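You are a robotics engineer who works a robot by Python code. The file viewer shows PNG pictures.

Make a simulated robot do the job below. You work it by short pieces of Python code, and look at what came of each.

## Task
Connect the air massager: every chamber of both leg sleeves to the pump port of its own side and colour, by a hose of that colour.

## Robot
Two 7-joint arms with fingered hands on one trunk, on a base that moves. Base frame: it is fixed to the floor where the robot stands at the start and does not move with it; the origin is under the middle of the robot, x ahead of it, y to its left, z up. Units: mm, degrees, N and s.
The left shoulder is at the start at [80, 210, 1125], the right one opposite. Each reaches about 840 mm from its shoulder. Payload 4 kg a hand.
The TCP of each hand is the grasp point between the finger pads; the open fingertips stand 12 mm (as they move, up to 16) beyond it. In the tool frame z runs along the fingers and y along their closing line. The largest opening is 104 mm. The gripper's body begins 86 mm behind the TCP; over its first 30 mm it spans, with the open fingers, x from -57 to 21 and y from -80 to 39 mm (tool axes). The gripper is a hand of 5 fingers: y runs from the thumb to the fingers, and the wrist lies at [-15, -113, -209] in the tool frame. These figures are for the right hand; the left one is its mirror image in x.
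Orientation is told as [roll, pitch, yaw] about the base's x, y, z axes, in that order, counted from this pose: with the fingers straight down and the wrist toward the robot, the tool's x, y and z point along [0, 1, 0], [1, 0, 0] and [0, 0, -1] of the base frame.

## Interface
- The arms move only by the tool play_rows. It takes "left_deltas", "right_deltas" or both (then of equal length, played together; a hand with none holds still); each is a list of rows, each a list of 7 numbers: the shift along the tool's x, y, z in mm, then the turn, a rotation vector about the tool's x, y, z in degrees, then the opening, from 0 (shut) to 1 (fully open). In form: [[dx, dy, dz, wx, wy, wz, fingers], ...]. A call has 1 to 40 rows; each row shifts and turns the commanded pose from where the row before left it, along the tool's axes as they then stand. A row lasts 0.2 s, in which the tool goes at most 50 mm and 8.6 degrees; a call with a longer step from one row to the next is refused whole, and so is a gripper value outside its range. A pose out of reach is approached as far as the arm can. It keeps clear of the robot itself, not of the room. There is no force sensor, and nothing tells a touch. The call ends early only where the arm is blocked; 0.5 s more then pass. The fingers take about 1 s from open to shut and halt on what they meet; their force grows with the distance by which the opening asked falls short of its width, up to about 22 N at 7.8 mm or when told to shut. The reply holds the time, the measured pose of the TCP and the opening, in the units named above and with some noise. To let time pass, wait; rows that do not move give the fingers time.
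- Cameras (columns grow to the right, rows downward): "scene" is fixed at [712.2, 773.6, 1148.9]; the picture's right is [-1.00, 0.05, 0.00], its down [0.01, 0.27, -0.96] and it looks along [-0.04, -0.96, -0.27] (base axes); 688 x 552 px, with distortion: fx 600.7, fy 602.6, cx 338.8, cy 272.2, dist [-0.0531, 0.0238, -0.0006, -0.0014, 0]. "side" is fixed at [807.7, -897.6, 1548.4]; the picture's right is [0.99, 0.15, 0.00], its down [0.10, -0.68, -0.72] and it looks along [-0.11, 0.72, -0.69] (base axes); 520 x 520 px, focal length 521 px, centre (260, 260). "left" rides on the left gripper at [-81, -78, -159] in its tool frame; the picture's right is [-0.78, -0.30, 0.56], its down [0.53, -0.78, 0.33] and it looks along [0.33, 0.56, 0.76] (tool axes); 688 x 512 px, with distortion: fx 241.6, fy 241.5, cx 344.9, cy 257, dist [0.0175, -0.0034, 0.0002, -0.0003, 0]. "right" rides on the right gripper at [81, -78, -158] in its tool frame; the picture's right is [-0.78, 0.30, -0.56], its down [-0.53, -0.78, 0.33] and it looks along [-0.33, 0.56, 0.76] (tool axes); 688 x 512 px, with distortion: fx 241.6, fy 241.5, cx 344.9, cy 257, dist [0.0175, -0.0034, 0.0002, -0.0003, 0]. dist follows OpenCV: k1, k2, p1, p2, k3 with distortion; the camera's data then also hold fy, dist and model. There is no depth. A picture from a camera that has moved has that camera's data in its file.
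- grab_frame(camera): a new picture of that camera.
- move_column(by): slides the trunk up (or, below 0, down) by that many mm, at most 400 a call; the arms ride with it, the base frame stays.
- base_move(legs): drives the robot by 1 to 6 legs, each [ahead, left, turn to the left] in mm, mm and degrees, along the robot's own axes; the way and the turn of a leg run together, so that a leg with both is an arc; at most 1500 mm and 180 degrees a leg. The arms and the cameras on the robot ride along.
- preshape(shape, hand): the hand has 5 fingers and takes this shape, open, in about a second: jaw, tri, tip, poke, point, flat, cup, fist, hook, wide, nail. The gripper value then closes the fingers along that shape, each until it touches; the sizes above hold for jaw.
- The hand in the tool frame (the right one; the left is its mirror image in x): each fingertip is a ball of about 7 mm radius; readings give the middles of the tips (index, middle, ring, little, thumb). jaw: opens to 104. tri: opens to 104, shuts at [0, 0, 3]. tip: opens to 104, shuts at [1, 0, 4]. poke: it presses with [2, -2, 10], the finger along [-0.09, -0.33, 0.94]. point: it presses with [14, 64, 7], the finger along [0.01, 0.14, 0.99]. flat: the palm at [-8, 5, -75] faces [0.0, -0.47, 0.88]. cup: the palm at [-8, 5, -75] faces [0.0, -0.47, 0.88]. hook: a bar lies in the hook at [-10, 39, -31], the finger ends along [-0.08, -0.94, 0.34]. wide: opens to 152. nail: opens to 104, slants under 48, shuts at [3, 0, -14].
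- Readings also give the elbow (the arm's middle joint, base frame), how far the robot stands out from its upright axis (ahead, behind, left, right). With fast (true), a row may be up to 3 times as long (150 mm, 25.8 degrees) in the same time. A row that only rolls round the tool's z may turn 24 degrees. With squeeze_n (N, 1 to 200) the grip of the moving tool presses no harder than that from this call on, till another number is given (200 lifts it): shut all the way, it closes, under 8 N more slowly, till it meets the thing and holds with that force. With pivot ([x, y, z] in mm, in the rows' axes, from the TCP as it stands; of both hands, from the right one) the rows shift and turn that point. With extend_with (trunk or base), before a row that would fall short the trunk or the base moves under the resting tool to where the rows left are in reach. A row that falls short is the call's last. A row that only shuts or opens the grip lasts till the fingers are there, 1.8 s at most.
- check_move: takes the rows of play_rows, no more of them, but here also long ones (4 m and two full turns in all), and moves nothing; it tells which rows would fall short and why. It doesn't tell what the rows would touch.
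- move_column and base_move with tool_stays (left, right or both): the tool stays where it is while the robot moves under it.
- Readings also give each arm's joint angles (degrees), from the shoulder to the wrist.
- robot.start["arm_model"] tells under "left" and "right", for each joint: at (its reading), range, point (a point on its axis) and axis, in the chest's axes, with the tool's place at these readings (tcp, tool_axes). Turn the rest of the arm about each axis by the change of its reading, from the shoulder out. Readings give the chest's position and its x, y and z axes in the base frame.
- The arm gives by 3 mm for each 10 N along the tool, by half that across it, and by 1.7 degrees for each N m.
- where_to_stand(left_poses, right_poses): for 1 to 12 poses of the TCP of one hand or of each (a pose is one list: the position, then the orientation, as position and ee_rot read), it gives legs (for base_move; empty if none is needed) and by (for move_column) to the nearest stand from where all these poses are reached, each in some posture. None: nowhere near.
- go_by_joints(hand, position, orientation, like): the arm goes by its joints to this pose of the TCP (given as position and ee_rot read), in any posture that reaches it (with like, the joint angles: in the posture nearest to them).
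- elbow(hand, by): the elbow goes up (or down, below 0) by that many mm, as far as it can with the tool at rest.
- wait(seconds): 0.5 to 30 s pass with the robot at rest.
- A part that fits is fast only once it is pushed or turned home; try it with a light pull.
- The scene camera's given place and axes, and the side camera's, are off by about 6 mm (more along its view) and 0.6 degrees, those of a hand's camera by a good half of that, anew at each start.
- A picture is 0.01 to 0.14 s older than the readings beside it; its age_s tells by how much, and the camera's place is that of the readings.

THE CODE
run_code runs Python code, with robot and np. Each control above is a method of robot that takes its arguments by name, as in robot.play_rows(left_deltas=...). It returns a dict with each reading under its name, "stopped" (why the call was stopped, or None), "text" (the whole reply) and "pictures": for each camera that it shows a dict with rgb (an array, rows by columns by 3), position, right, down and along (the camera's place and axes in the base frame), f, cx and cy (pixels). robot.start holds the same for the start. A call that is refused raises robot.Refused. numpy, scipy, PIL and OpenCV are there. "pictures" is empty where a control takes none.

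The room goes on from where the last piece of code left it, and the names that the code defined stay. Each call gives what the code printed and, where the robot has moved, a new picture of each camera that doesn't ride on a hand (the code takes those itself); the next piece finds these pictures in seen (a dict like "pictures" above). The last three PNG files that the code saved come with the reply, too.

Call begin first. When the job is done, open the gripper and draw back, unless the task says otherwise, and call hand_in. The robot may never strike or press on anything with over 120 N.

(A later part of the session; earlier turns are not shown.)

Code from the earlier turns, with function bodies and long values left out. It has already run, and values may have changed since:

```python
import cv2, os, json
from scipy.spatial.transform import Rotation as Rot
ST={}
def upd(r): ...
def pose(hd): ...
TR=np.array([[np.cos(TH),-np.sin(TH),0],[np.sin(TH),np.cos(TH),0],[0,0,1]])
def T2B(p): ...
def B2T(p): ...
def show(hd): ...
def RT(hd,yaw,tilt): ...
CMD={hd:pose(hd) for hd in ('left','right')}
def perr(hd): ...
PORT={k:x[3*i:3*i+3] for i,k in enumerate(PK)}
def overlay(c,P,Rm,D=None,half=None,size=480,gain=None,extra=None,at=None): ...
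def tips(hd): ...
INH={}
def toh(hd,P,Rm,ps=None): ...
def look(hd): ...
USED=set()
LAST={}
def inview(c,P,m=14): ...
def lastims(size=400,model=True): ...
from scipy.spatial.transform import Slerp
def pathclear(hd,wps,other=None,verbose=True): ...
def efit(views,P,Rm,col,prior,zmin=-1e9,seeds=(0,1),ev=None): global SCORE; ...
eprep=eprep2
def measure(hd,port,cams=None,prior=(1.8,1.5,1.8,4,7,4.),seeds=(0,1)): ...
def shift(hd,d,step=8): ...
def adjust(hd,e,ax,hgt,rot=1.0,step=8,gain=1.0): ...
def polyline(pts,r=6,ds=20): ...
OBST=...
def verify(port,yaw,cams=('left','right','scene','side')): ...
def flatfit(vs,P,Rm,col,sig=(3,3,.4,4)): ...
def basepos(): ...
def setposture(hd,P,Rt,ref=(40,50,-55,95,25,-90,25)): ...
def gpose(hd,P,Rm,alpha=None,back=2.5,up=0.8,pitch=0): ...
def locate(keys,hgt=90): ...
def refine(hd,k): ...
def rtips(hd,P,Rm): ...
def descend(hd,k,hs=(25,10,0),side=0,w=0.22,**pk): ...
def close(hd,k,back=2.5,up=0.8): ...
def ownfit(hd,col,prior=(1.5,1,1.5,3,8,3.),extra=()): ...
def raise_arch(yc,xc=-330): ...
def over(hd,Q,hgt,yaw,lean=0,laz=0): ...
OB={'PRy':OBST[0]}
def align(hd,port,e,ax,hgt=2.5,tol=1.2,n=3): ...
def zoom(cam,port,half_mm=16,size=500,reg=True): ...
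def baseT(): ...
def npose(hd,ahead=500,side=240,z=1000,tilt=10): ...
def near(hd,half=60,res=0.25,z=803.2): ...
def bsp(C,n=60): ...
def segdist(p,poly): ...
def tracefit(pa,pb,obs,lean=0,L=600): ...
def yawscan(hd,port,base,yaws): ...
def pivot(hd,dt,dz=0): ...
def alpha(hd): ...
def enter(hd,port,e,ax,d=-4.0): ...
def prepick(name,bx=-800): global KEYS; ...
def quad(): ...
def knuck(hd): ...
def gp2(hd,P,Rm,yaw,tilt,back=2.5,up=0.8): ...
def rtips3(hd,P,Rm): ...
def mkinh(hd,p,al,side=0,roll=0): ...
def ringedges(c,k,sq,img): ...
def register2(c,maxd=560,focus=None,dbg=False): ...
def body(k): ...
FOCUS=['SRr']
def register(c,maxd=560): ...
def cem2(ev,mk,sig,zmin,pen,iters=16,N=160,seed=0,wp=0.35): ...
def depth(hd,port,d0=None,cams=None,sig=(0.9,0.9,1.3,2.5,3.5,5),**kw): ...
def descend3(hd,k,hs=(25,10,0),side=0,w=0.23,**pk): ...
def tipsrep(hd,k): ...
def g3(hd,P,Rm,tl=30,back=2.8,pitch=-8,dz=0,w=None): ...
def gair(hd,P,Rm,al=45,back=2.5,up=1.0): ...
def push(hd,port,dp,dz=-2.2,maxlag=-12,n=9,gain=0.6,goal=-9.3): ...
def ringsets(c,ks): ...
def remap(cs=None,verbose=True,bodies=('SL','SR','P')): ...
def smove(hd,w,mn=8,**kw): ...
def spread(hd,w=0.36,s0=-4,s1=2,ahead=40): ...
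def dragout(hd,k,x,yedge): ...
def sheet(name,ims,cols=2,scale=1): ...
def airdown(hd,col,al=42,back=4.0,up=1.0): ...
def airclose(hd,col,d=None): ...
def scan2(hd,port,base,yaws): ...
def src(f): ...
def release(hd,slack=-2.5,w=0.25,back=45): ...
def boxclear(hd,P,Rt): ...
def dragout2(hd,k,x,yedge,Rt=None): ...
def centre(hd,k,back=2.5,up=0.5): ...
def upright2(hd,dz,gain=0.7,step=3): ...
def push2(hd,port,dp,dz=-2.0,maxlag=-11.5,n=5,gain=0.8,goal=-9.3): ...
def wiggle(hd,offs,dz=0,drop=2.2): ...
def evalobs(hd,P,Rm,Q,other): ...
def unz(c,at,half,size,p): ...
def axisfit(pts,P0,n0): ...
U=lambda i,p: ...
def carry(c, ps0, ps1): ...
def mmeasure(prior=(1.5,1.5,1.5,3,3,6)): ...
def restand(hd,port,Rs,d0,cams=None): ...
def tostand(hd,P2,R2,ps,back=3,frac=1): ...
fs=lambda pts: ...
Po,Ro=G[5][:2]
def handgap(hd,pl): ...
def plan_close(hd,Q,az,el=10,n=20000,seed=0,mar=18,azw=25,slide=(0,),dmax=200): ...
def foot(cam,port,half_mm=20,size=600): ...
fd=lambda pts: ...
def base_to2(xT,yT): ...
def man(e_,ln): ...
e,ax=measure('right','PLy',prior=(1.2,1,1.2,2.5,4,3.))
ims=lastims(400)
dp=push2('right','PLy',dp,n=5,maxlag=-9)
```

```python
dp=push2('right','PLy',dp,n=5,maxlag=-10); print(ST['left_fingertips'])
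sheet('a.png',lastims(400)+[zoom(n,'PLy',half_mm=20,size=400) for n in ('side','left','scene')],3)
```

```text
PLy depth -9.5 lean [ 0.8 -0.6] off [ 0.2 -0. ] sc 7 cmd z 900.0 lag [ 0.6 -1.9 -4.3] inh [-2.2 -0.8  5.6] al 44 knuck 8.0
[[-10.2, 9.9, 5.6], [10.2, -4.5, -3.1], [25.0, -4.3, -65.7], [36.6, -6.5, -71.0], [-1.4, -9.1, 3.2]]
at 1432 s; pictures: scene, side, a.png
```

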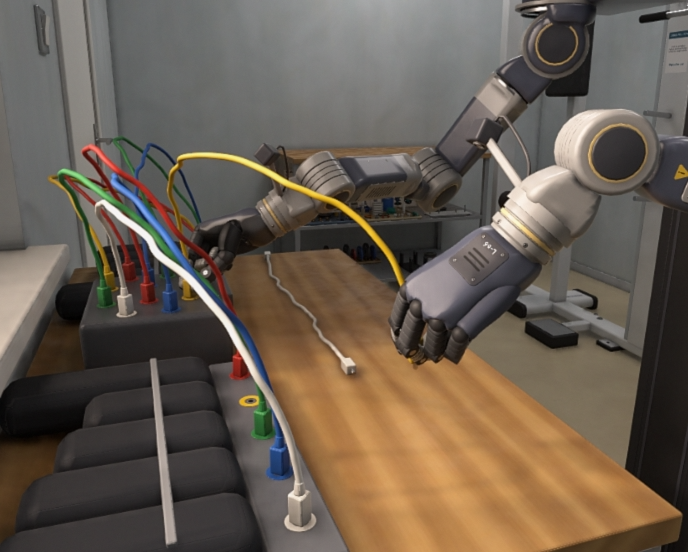

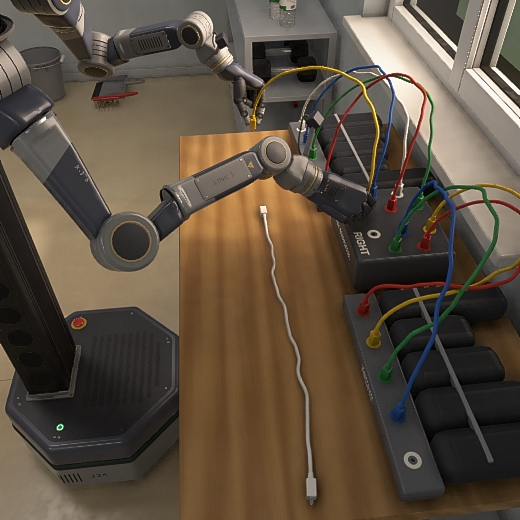

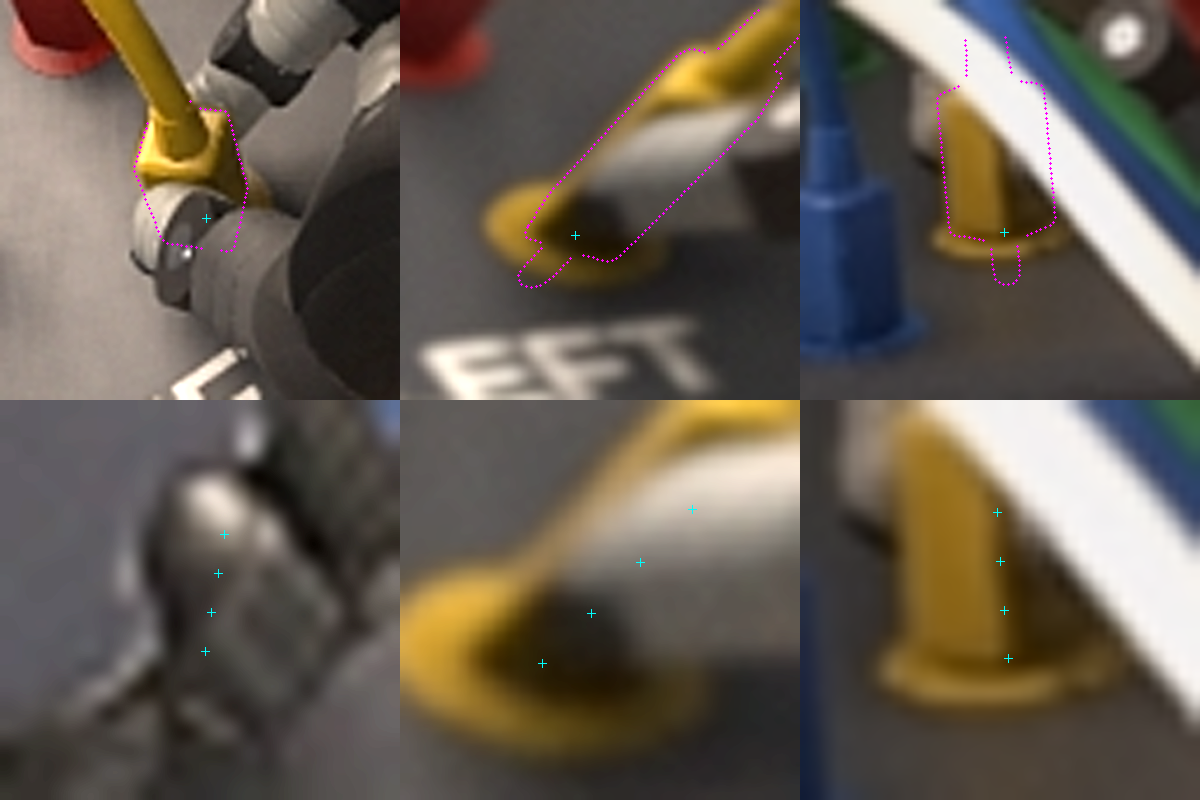

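```python
shift('right',TR@np.array([0,0.8,-2.2]),step=3); shift('right',(0,0,-1.5),step=3); print(perr('right')[0]@TR)
dp=depth('right','PLy')
smove('left',[over('left',T2B((-225,360,890)),0,25,9,0)],step=10,astep=3)
release('right',w=0.23)
USED.add('PLy')
ims=verify('PLy',-50)
ims+= [zoom(n,'PLy',half_mm=22,size=330) for n in ('left','right','scene')]
sheet('a.png',ims,4); print(ST['left_fingertips'])
```

```text
[-0.55 -0.98 -7.24]
PLy depth -10.8 lean [0.6 0.2] off [0.3 0.2] sc 7 cmd z 896.3 lag [-0.6 -1.  -7.2] inh [-3.5 -1.9  4.8] al 44 knuck 6.7
 clearance (77, 3, array([-223.,  364.,  919.])) joint margin 39 q2min 43 q end [ 63.  43. -79. 103.  34. -71.  64.]
 clearance (26, 1, array([-74.,  16., 926.])) joint margin 57 q2min 41 q end [ 38.  41. -69.  86.  -2. -58. 106.]
PLy depth -9.9 lean [ 0.1 -0.5] sc 10
[[-10.2, 9.9, 5.6], [10.2, -4.5, -3.1], [25.0, -4.3, -65.7], [36.6, -6.5, -71.0], [-1.4, -9.1, 3.2]]
at 1441 s; pictures: scene, side, a.png
```

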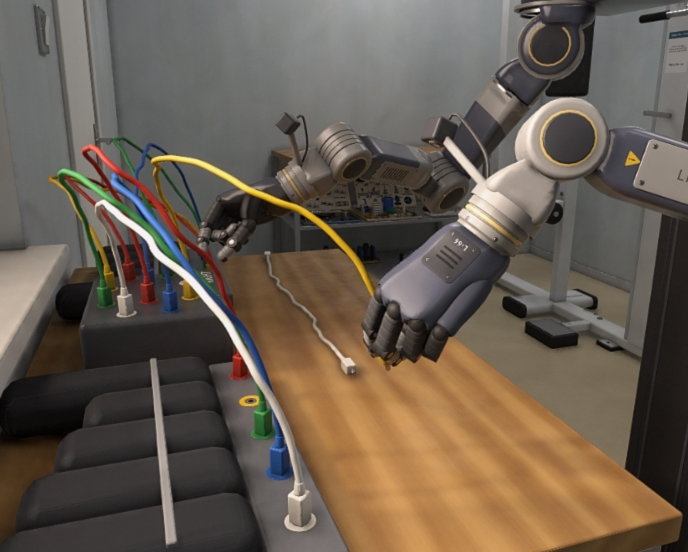

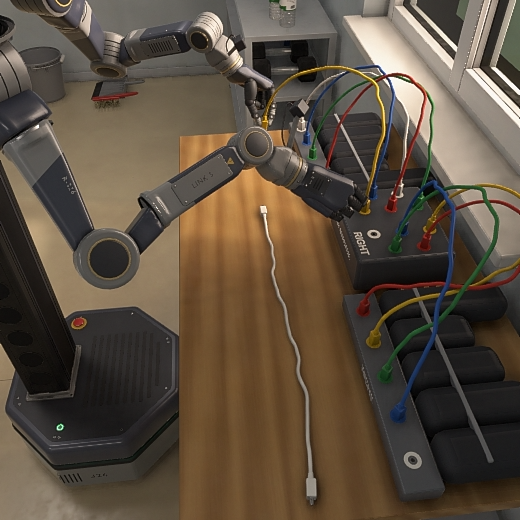

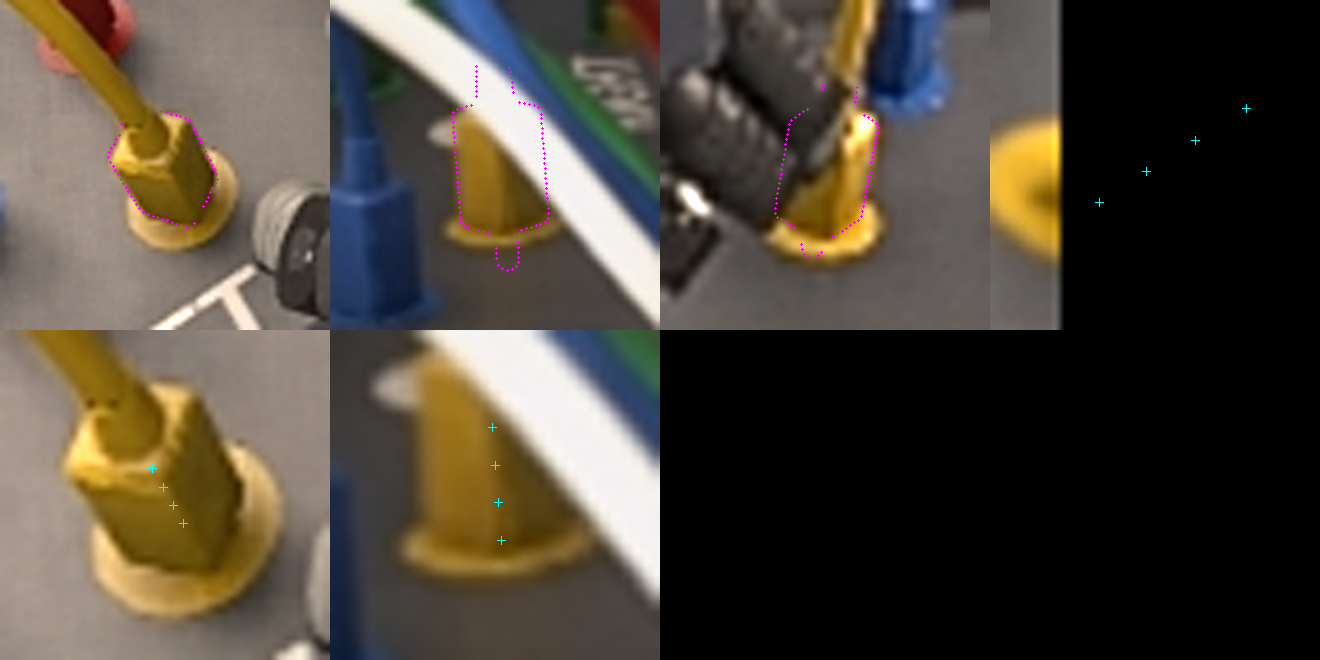

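```python
smove('right',[(T2B((-140,-10,975)),RT('right',-40,-40)),(T2B((-200,10,985)),RT('right',-10,-45))],mn=5,step=20); show('right')
vs=[c for c in (look(n) for n in ('left','right','side','scene')) if inview(c,pose('left')[0])]
print([c['hand'] for c in vs], ST['left_fingertips'])
res=[]; ev=None; ps=pose('left')
for al,p in ((58,(-2,0.5,9)),(66,(-2,0.5,9)),(76,(-4,0.5,9)),(86,(-5,0.5,9))):
    a,b=mkinh('left',p,al); P0,R0=ps[0]+ps[1]@a,ps[1]@b
    ev=ev or [eprep(c,P0,'y') for c in vs]
    P2,R2=efit(vs,P0,R0,'y',(2,1.5,2,4,5,8),seeds=(0,),ev=ev); a,b=toh('left',P2,R2); res.append((LAST['score'],P2,R2)); print(al,'%.1f'%LAST['score'],a.round(1),np.degrees(np.arctan2(b[2,2],b[0,2])).round(),b[1,2].round(2),b[:,1].round(2))
res.sort(key=lambda a:-a[0])
sheet('a.png',[overlay(c,res[0][1],res[0][2],size=330) for c in vs]+[overlay(c,None,None,at=res[0][1],size=330) for c in vs],len(vs))
```

```text
clearance (55, 0, array([-105.,    0.,  953.])) joint margin 40 q2min 41 q end [ 67.  48. -79. 100.  60. -50.  46.]
right T [-200.2    10.86  983.7 ] rpy [45.1  0.2  4.6] w 22.7 q [ 68.  49. -80. 101.  60. -50.  47.] elb [-598. -255. 1036.]
['left', 'right', 'side', 'scene'] [[-10.2, 9.9, 5.6], [10.2, -4.5, -3.1], [25.0, -4.3, -65.7], [36.6, -6.5, -71.0], [-1.4, -9.1, 3.2]]
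58 24.9 [-4.5 -0.8  6.2] 64.0 0.03 [-0.19  0.98  0.06]
66 25.4 [-4.5 -0.8  6.2] 64.0 0.03 [-0.19  0.98  0.06]
76 24.1 [-4.7 -1.   6.2] 65.0 0.01 [-0.18  0.98  0.07]
86 20.3 [-5.2 -1.2  6.1] 68.0 -0.02 [-0.16  0.98  0.09]
at 1443 s; pictures: scene, side, a.png
```

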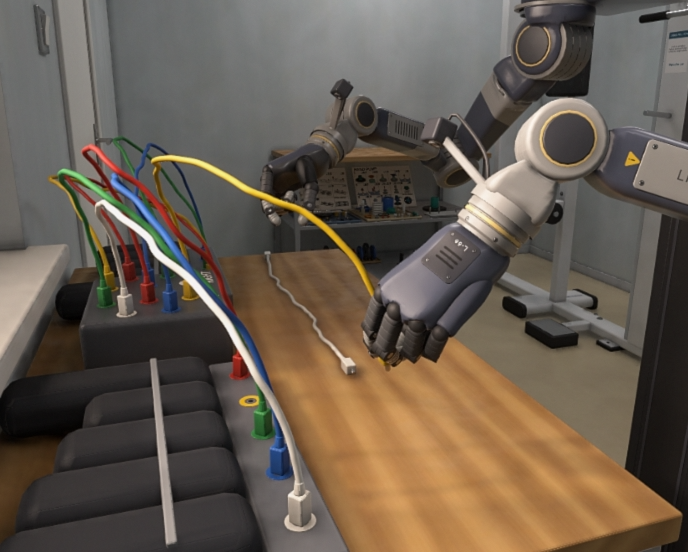

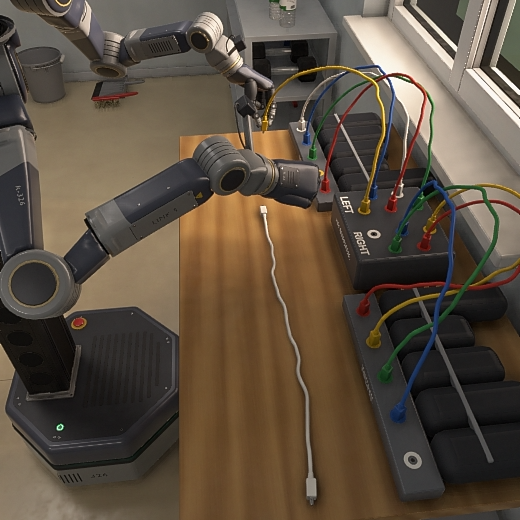

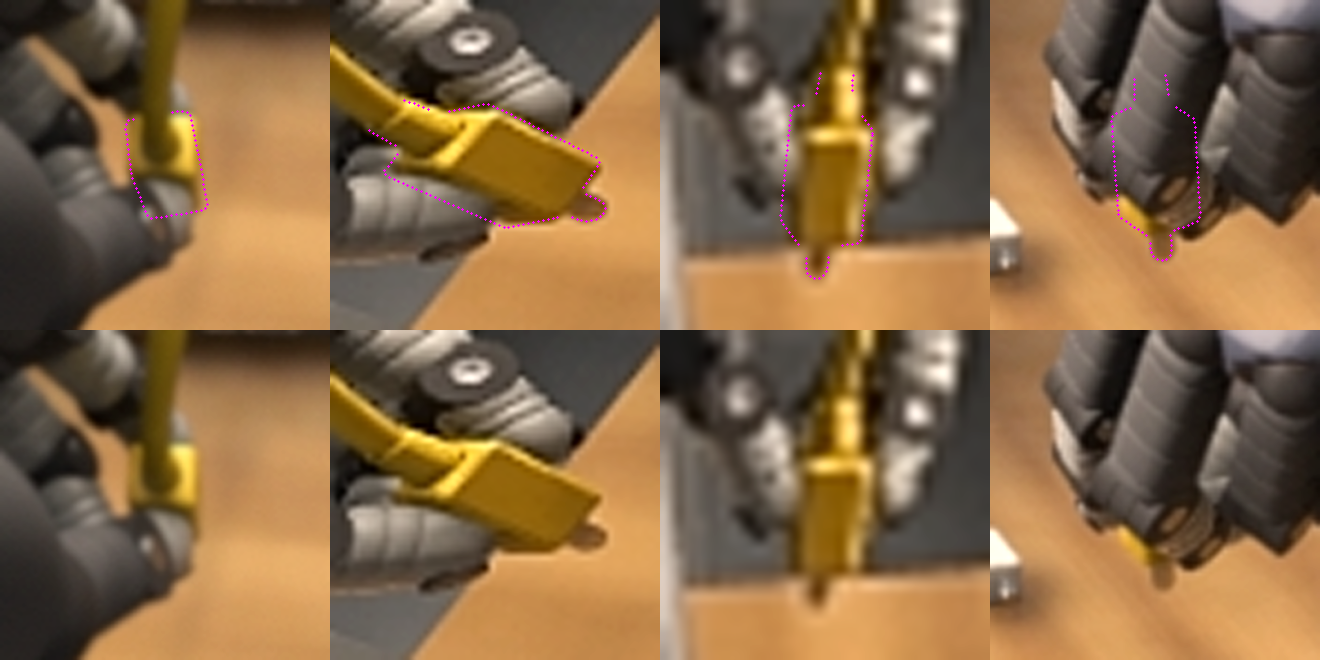

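```python
INH['left']=toh('left',res[0][1],res[0][2])
yawscan('left','SLy',baseT(),[60,70,80,90])
OB['PLy']=polyline([(-51,36,890),(-48,38,950),(-25,55,1030),(-5,110,1095),(-10,190,1100),(-40,260,1040),(-80,270,950),(-98,259,870)],r=10); OBST[:]=list(OB.values())
oth=over('left',PORT['SLy'],-5,75)
for d in ((0,70,0),(-20,70,0),(-20,70,-15),(-30,60,-20),(-15,55,-10)):
    print(d,evalobs('right',Po+TR@np.array(d,float),Ro,PORT['SLy'],oth))
```

```text
SLy 60 hose 4 (PLg,4) box 5 (3) ik err 0.0 margin 39 [  3.  39. -45.  64. -13. -76. 109.]
  SLy 70 hose 8 (PLg,3) box 12 (3) ik err 0.0 margin 33 [ -5.  41. -36.  58. -19. -82. 116.]
  SLy 80 hose 11 (PLg,3) box 18 (3) ik err 0.0 margin 29 [-13.  44. -28.  51. -24. -86. 124.]
  SLy 90 hose 16 (PLg,3) box 23 (4) ik err 0.0 margin 25 [-19.  48. -21.  42. -27. -90. 132.]
(0, 70, 0) {'az': -156, 'el': 28, 'd': 251, 'uv': array([-1.01,  0.32]), 'cl': 22, 'i': 9, 'own': 51, 'q': array([  32.,   21.,  -71.,   75., -100.,  -31.,  123.]), 'e': np.float64(0.0), 'arm': 80}
(-20, 70, 0) {'az': -158, 'el': 26, 'd': 267, 'uv': array([-0.93,  0.28]), 'cl': 20, 'i': 9, 'own': 51, 'q': array([  39.,   19.,  -77.,   79., -100.,  -31.,  122.]), 'e': np.float64(0.0), 'arm': 80}
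(-20, 70, -15) {'az': -158, 'el': 23, 'd': 261, 'uv': array([-0.89,  0.21]), 'cl': 28, 'i': 9, 'own': 51, 'q': array([  39.,   21.,  -82.,   76., -100.,  -35.,  125.]), 'e': np.float64(0.0), 'arm': 65}
(-30, 60, -20) {'az': -157, 'el': 21, 'd': 271, 'uv': array([-0.89,  0.16]), 'cl': 35, 'i': 7, 'own': 51, 'q': array([ 96., -23., -89.,  78., -52.,  23.,  32.]), 'e': np.float64(0.0), 'arm': 60}
(-15, 55, -10) {'az': -154, 'el': 24, 'd': 264, 'uv': array([-1.  ,  0.21]), 'cl': 38, 'i': 9, 'own': 51, 'q': array([  43.,   21.,  -82.,   77., -101.,  -32.,  126.]), 'e': np.float64(0.0), 'arm': 70}
at 1443 s; pictures: none, as the robot has not moved
```

```python
upd(robot.elbow(hand='right',by=-85)); show('right')
Po2=Po+TR@np.array([-22,60,-20])
wr=[(T2B((-185,50,960)),Slerp([0,1],Rot.from_matrix([CMD['right'][1],Ro]))(0.6).as_matrix()),(Po2,Ro)]
pathclear('right',wr[:1]); pathclear('right',wr)
```

```text
right T [-200.4   10.5  984.1] rpy [45.1 -0.4  4.6] w 22.7 q [ 40.  23. -32. 101.  45. -73.  26.] elb [-591. -115.  954.]
 clearance (102, 0, array([-185.,   50.,  960.])) joint margin 40 q2min -0 q end [ 37.  -0. -40. 105.  22. -27.   1.]
 clearance (47, 1, array([-134.,  110.,  917.])) joint margin 14 q2min -0 q end [ -18.    6.   -1.   76. -150.  -19.  153.]
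at 1445 s; pictures: scene, side
```

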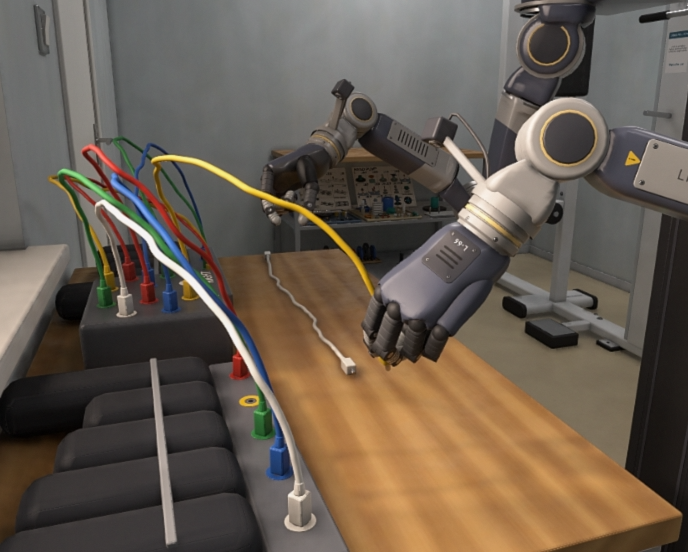

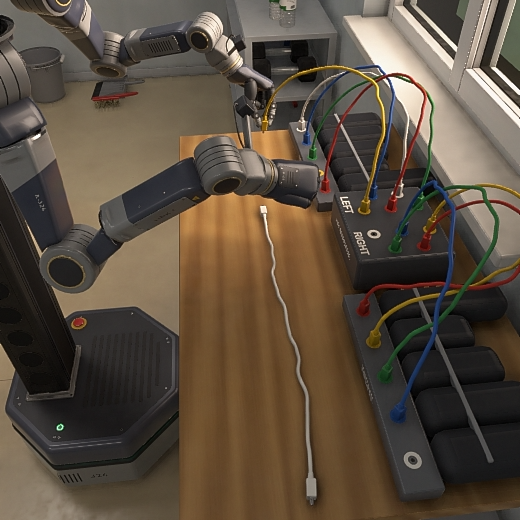

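```python
wr=[(T2B((-170,20,965)),Slerp([0,1],Rot.from_matrix([CMD['right'][1],Ro]))(0.6).as_matrix()),(Po+TR@np.array([-10,-10,0]),Ro),(Po2,Ro)]
for i in (1,2,3): pathclear('right',wr[:i])
```

```text
clearance (90, 0, array([-170.,   20.,  965.])) joint margin 42 q2min 4 q end [ 40.   4. -39. 102.  30. -30.  -5.]
 clearance (43, 0, array([-122.,   40.,  937.])) joint margin 42 q2min 3 q end [ 56.  16. -77.  80.  50.  17. -32.]
 clearance (43, 0, array([-122.,   40.,  937.])) joint margin 42 q2min 3 q end [ 35.  12. -66.  76.  60.  26. -45.]
at 1445 s; pictures: none, as the robot has not moved
```

```python
smove('right',wr,step=20,astep=5); show('right')
ob=OB.pop('PLy'); OBST[:]=list(OB.values())
wl=[over('left',T2B((-185,310,885)),0,50,8,5),over('left',T2B((-130,262,868)),0,72,6,10),over('left',PORT['SLy'],18,75,2,10)]
print([handgap('left',p)[0] for p in wl+[over('left',PORT['SLy'],-10,75)]])
pathclear('left',wl[:2]); pathclear('left',wl)
smove('left',wl[:2],mn=4,step=15,astep=4); print(ST['left_fingertips'])
quad()
```

```text
clearance (43, 0, array([-122.,   40.,  937.])) joint margin 42 q2min 3 q end [ 35.  12. -66.  76.  60.  26. -45.]
right T [-135.44  108.73  916.6 ] rpy [  6.9 -61.3  17.8] w 22.7 q [ 42.  15. -76.  77.  67.  28. -49.] elb [-625. -105.  947.]
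[138, 81, 54, 35]
 clearance (24, 3, array([-133.,  265.,  895.])) joint margin 18 q2min 44 q end [  8.  54. -64.  67.   9. -97. 124.]
 clearance (9, 0, array([-104.,  263.,  876.])) joint margin 18 q2min 44 q end [  3.  55. -64.  57.   6. -90. 130.]
 clearance (24, 3, array([-133.,  265.,  895.])) joint margin 18 q2min 44 q end [  8.  54. -64.  67.   9. -97. 124.]
[[-10.2, 9.9, 5.6], [10.2, -4.5, -3.1], [25.0, -4.3, -65.7], [36.6, -6.5, -71.0], [-1.4, -9.1, 3.2]]
at 1453 s; pictures: scene, side, a.png
```

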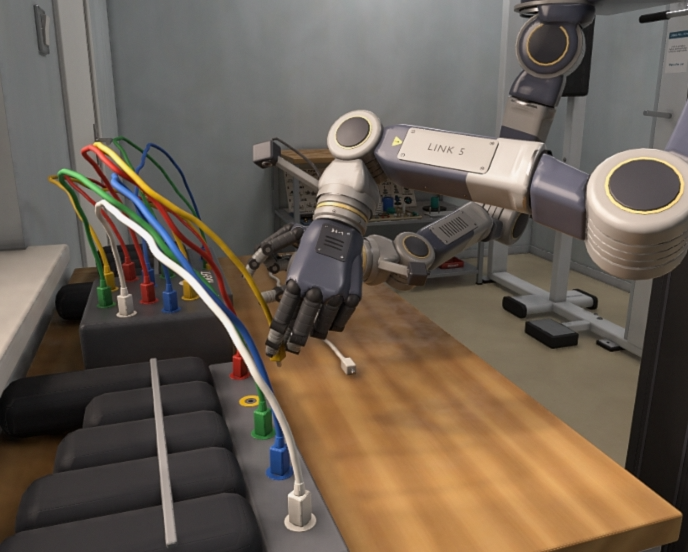

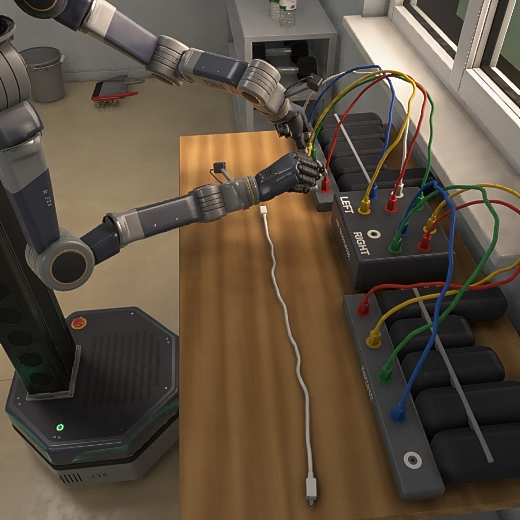

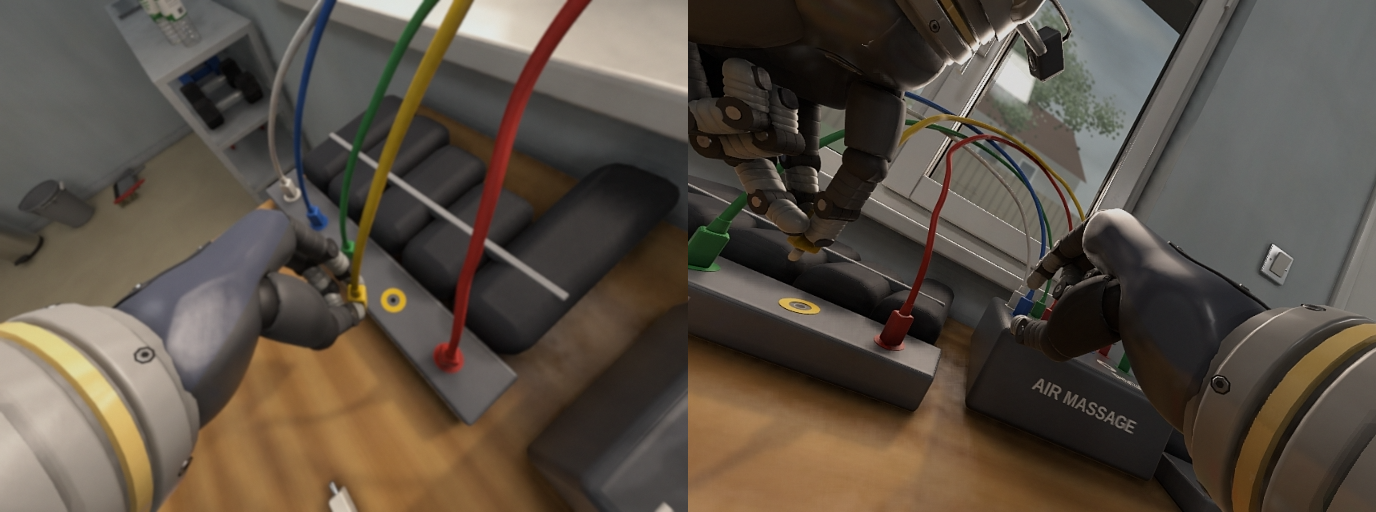

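```python
smove('left',[over('left',PORT['SLy'],18,75,2,10),over('left',PORT['SLy'],7,75,0,10)],mn=0,step=10,astep=4)
FOCUS[0]='SLy'
e,ax=measure('left','SLy',('left','right','scene'),prior=(1.5,1.2,1.5,3,4,5.))
sheet('a.png',lastims(400)+[zoom(n,'SLy',half_mm=20,size=400) for n in ('left','right','scene')],3); print(ST['left_fingertips'])
```

```text
clearance (9, 0, array([-104.,  263.,  876.])) joint margin 21 q2min 53 q end [  4.  53. -65.  58.   4. -89. 132.]
SLy tip [0.7 2.2 7.6] lean [ 1.  -4.6] | inh [-5.   0.5  6.9] al 62 sc -3 sp 0.1 w 2.6 lag [-1.   1.4  0.3]
[[-10.2, 9.9, 5.6], [10.2, -4.5, -3.1], [25.0, -4.3, -65.7], [36.6, -6.5, -71.0], [-1.4, -9.1, 3.2]]
at 1455 s; pictures: scene, side, a.png
```

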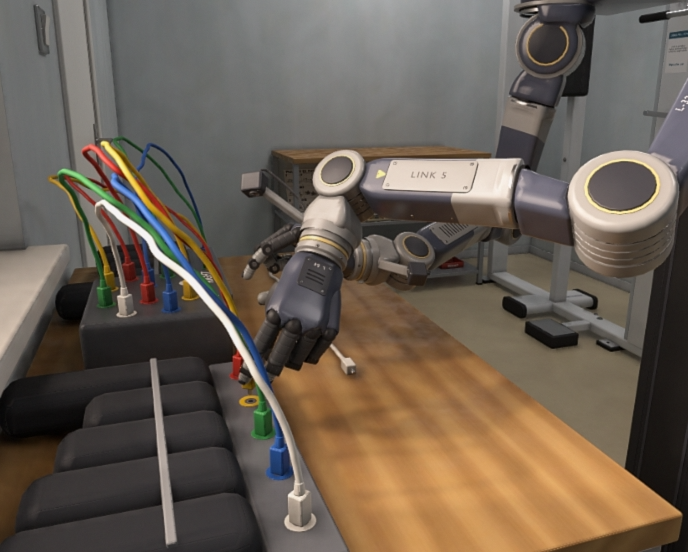

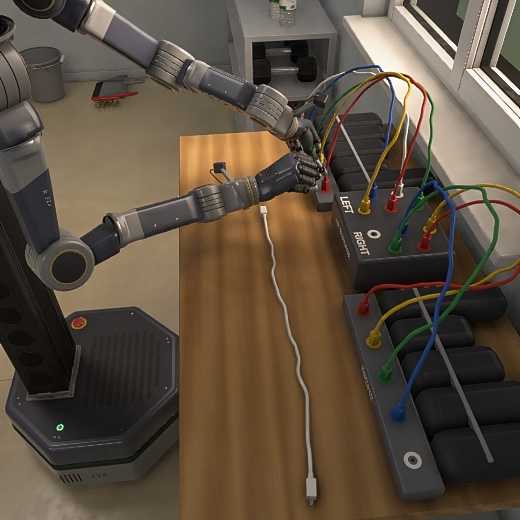

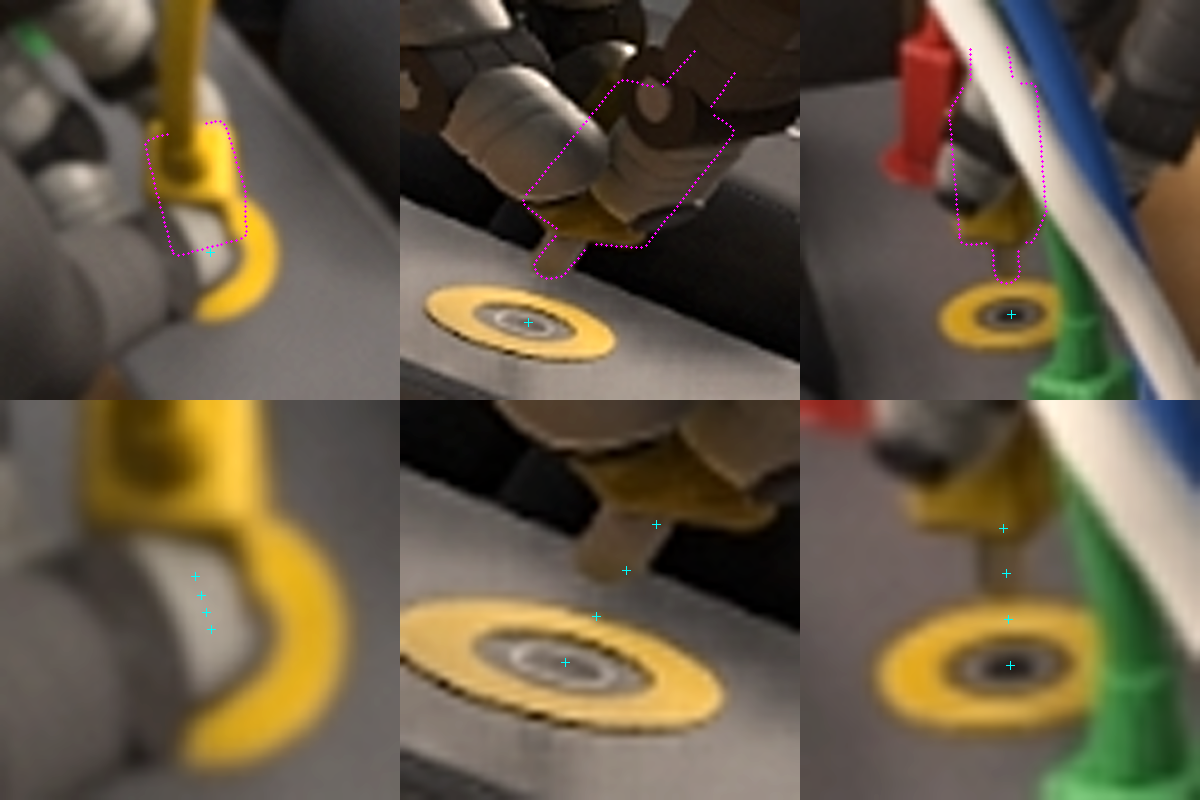

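```python
adjust('left',e,ax,2.5,rot=0.6,gain=0.9,step=4)
e,ax=measure('left','SLy',prior=(1.2,1,1.2,2.5,3,3.))
ims=lastims(400)
if np.hypot(e[0],e[1])<1.5:
    shift('left',np.r_[-0.8*e[:2],1.5-e[2]],step=3); shift('left',(0,0,-6),step=3)
    dp=depth('left','SLy',sig=(1.2,1.2,1.8,2.5,3.5,3))
sheet('a.png',ims+[zoom(n,'SLy',half_mm=20,size=400) for n in ('left','right','scene')],3); print(ST['left_fingertips'])
```

```text
SLy tip [ 0.6 -0.8  2. ] lean [1.7 1.4] | inh [-5.5 -1.5  7.5] al 62 sc 3 sp 0.1 w 2.6 lag [-2.1 -0.5 -0.3]
SLy depth -2.0 lean [0.4 1.2] off [-0.2 -0.3] sc 0 cmd z 852.6 lag [ 0.4  0.1 -1.7] inh [-6.6 -0.6  7.2] al 63 knuck 18.4
[[-10.2, 9.9, 5.6], [10.2, -4.5, -3.1], [25.0, -4.3, -65.7], [36.6, -6.5, -71.0], [-1.4, -9.1, 3.2]]
at 1459 s; pictures: scene, side, a.png
```

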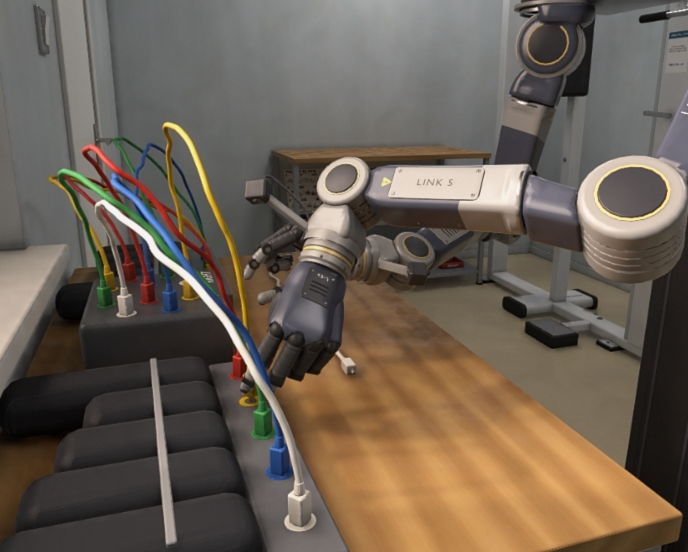

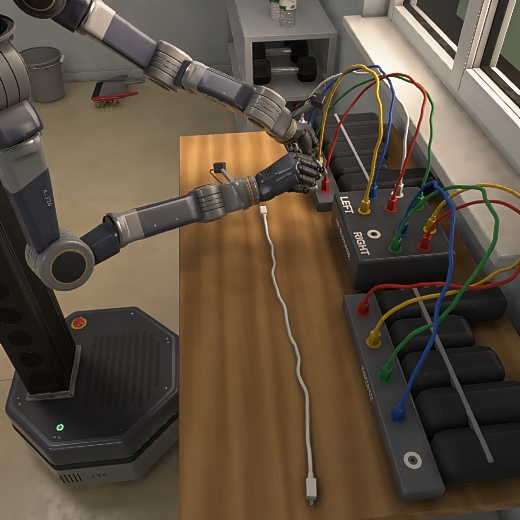

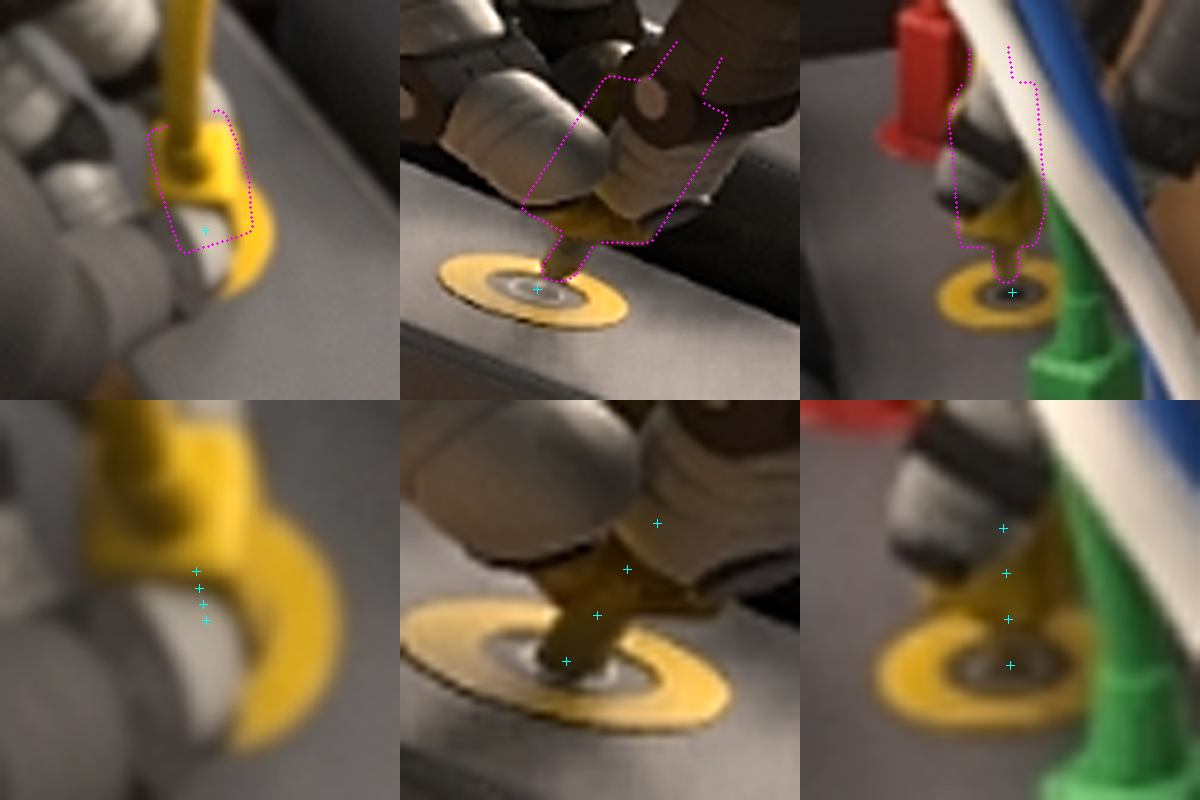

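```python
shift('left',TR@np.array([0.8,0,-2]),step=3); dp=depth('left','SLy',sig=(1.2,1.2,1.8,2.5,3.5,3))
for i in range(4):
    dp=push2('left','SLy',dp,n=1,gain=0.35); t=ST['left_fingertips']; print('   ',t[0],t[4])
    if t[0][1]<7 or t[4][1]>-6 or dp<-9.3: break
sheet('a.png',lastims(400)+[zoom(n,'SLy',half_mm=18,size=400) for n in ('left','right','scene')],3)
```

```text
SLy depth -3.3 lean [ 1.2 -0. ] off [ 0.1 -0.2] sc 1 cmd z 850.6 lag [ 0.3  0.6 -2.1] inh [-6.2 -0.7  7.4] al 62 knuck 17.1
SLy depth -4.7 lean [2.4 0.6] off [-0.2 -0.2] sc -0 cmd z 848.6 lag [-0.6  0.3 -2.9] inh [-5.4 -0.1  6.8] al 60 knuck 16.1
    [-10.2, 9.9, 5.6] [-1.4, -9.1, 3.2]
SLy depth -4.7 lean [1.6 1.3] off [ 0.  -0.3] sc 0 cmd z 846.6 lag [-0.4  0.5 -3.9] inh [-6.3 -1.   5.5] al 61 knuck 16.6
    [-10.2, 9.9, 5.6] [-1.4, -9.1, 3.2]
SLy depth -4.4 lean [-0.4  0.7] off [-0.2 -0.2] sc -3 cmd z 844.7 lag [ 0.   0.1 -5.5] inh [-7.1 -0.7  5.1] al 63 knuck 17.3
    [-10.2, 9.9, 5.6] [-2.7, -8.9, 3.0]
SLy depth -4.7 lean [-0.2  1.2] off [-0.2 -0.1] sc -3 cmd z 842.7 lag [ 0.6 -0.7 -7. ] inh [-7.5 -1.   5.5] al 63 knuck 17.8
    [-10.2, 9.9, 5.6] [-2.7, -8.9, 3.0]
at 1466 s; pictures: scene, side, a.png
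```

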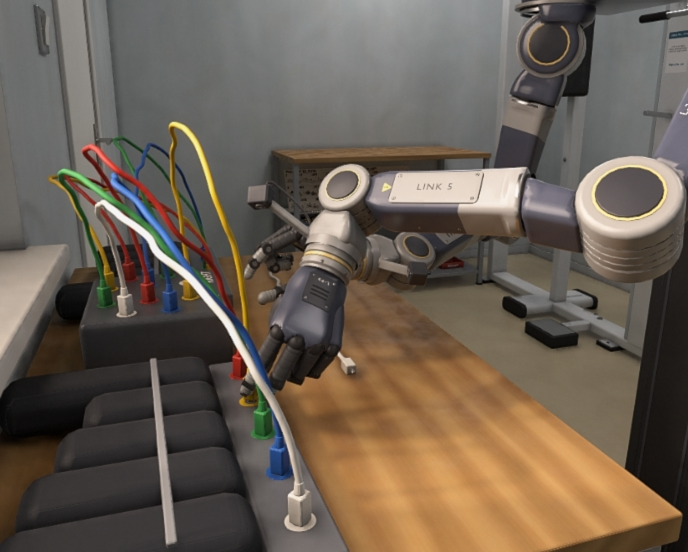

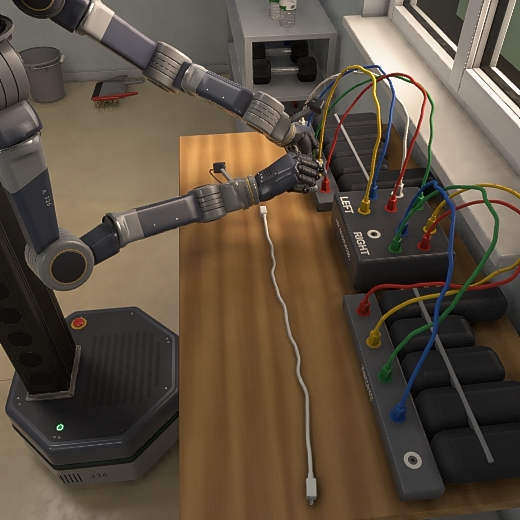

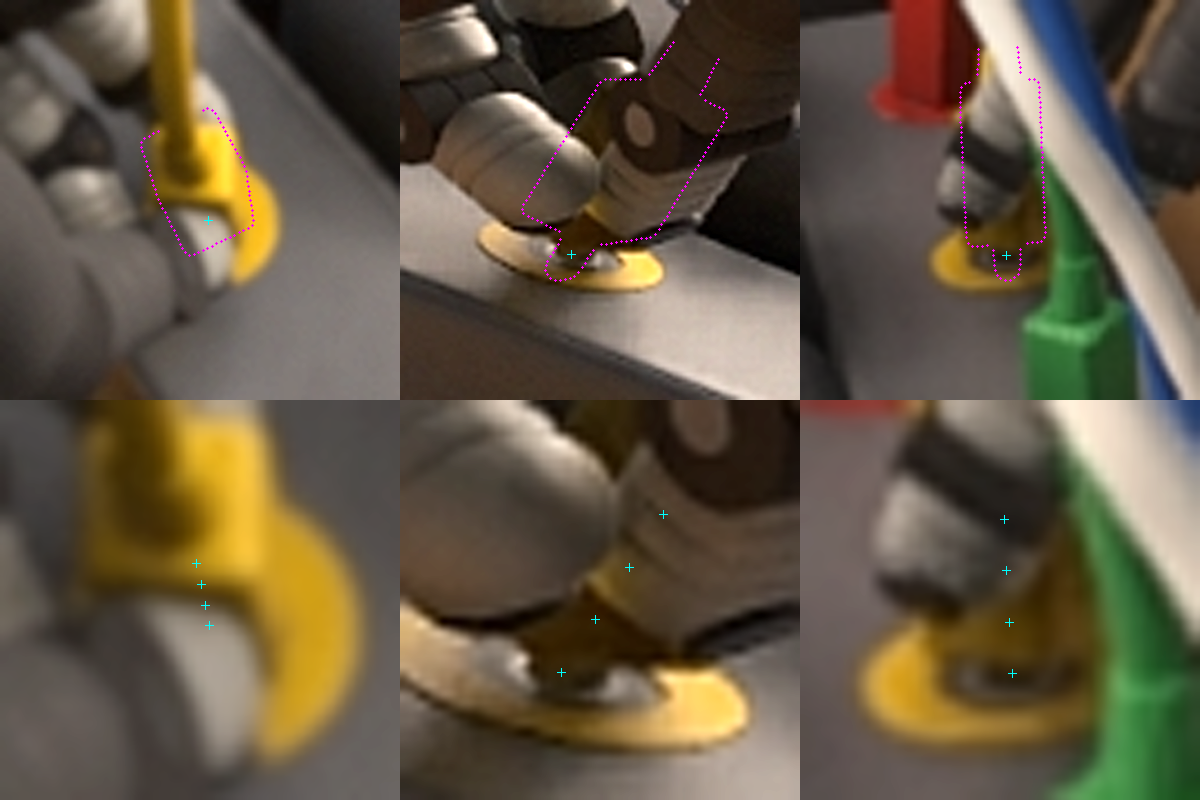

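```python
ok=wiggle('left',[(0.8,0),(0,1.0),(-1,0),(0,-1.0),(0.3,0)],dz=-1.8)
dp=depth('left','SLy',sig=(1.2,1.2,2.2,2.5,3.5,3)); print(ST['left_fingertips'],B2T(tips('left')[[0,1,4]]).round(1))
sheet('a.png',lastims(400)+[zoom(n,'SLy',half_mm=18,size=400) for n in ('left','right','scene')],3)
```

```text
(0.8, 0) z -3.8 lag [ 0.1  0.9 -5. ]
SLy depth -10.4 lean [ 3.4 -1.1] off [-0.6 -0.1] sc -4 cmd z 840.9 lag [ 0.1  0.9 -5. ] inh [-6.2 -0.6  6.5] al 59 knuck 15.9
[[-10.2, 9.9, 5.6], [10.2, -4.5, -3.1], [25.0, -4.3, -65.7], [36.6, -6.5, -71.0], [-2.7, -8.9, 3.0]] [[ -91.8  267.8  845.2]
 [-116.9  259.5  844.2]
 [-104.2  251.6  844.9]]
at 1467 s; pictures: scene, side, a.png
```

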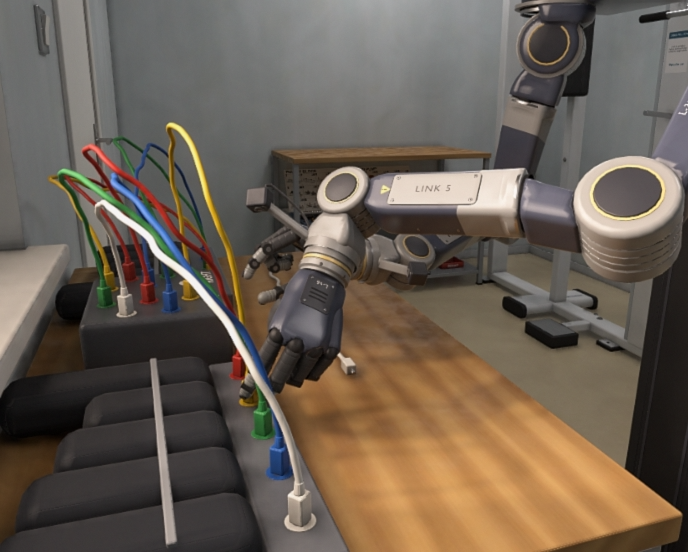

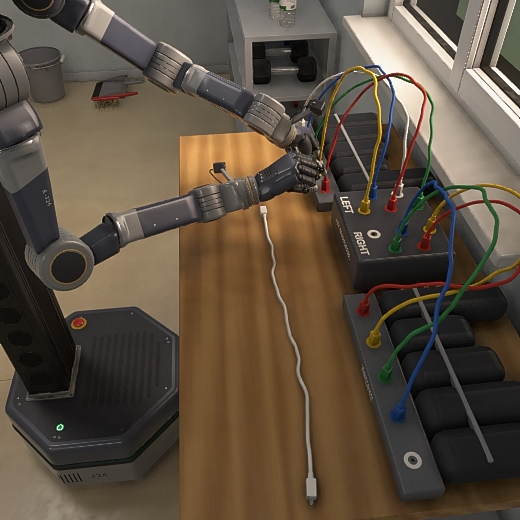

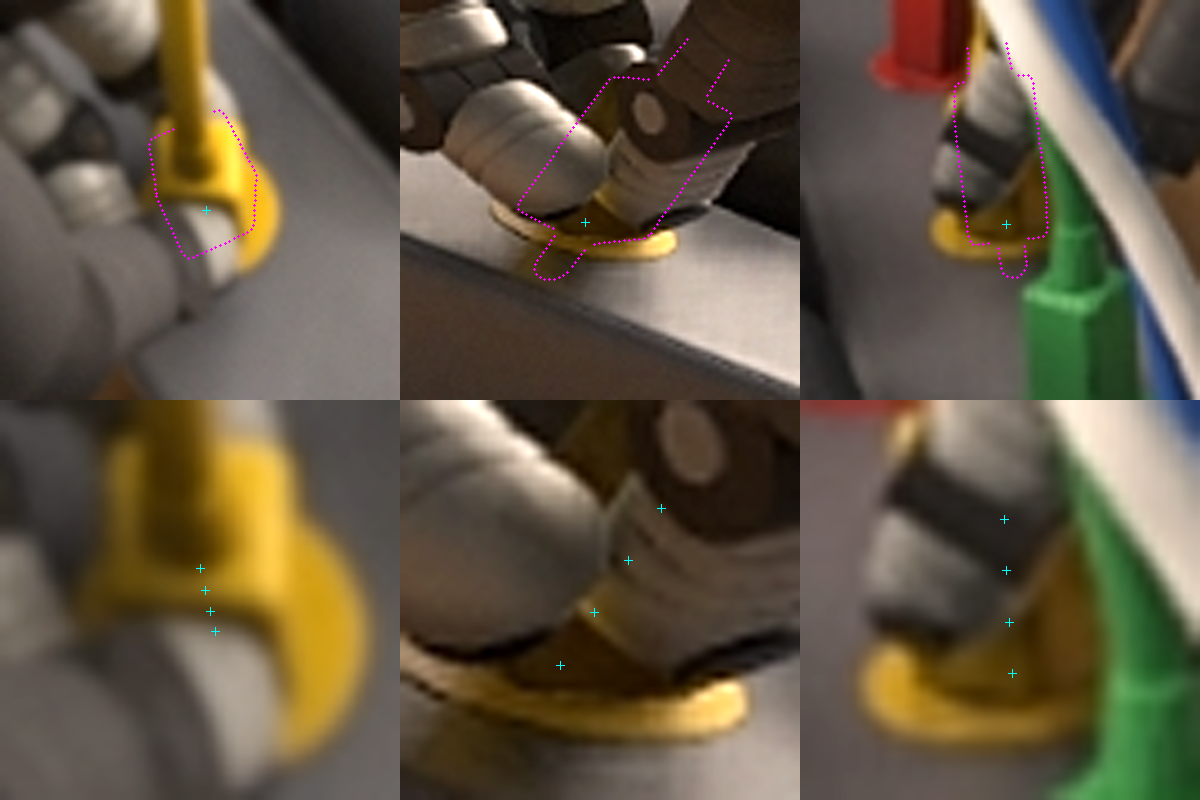

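```python
shift('left',(0,0,-2),step=3); print(perr('left')[0]@TR)
release('left',w=0.22)
USED.add('SLy')
ims=verify('SLy',75,cams=('left','right','scene'))
ims+= [cv2.resize(foot('right','SLy'),(330,330))]+[zoom(n,'SLy',half_mm=22,size=330) for n in ('scene',)]
sheet('a.png',ims,3)
```

```text
[-0.47  2.01 -6.04]
 clearance (20, 3, array([-131.,  272.,  868.])) joint margin 19 q2min 47 q end [ 12.  47. -68.  74.   0. -96. 132.]
SLy depth -11.2 lean [2.3 2.4] sc 21
at 1473 s; pictures: scene, side, a.png
```

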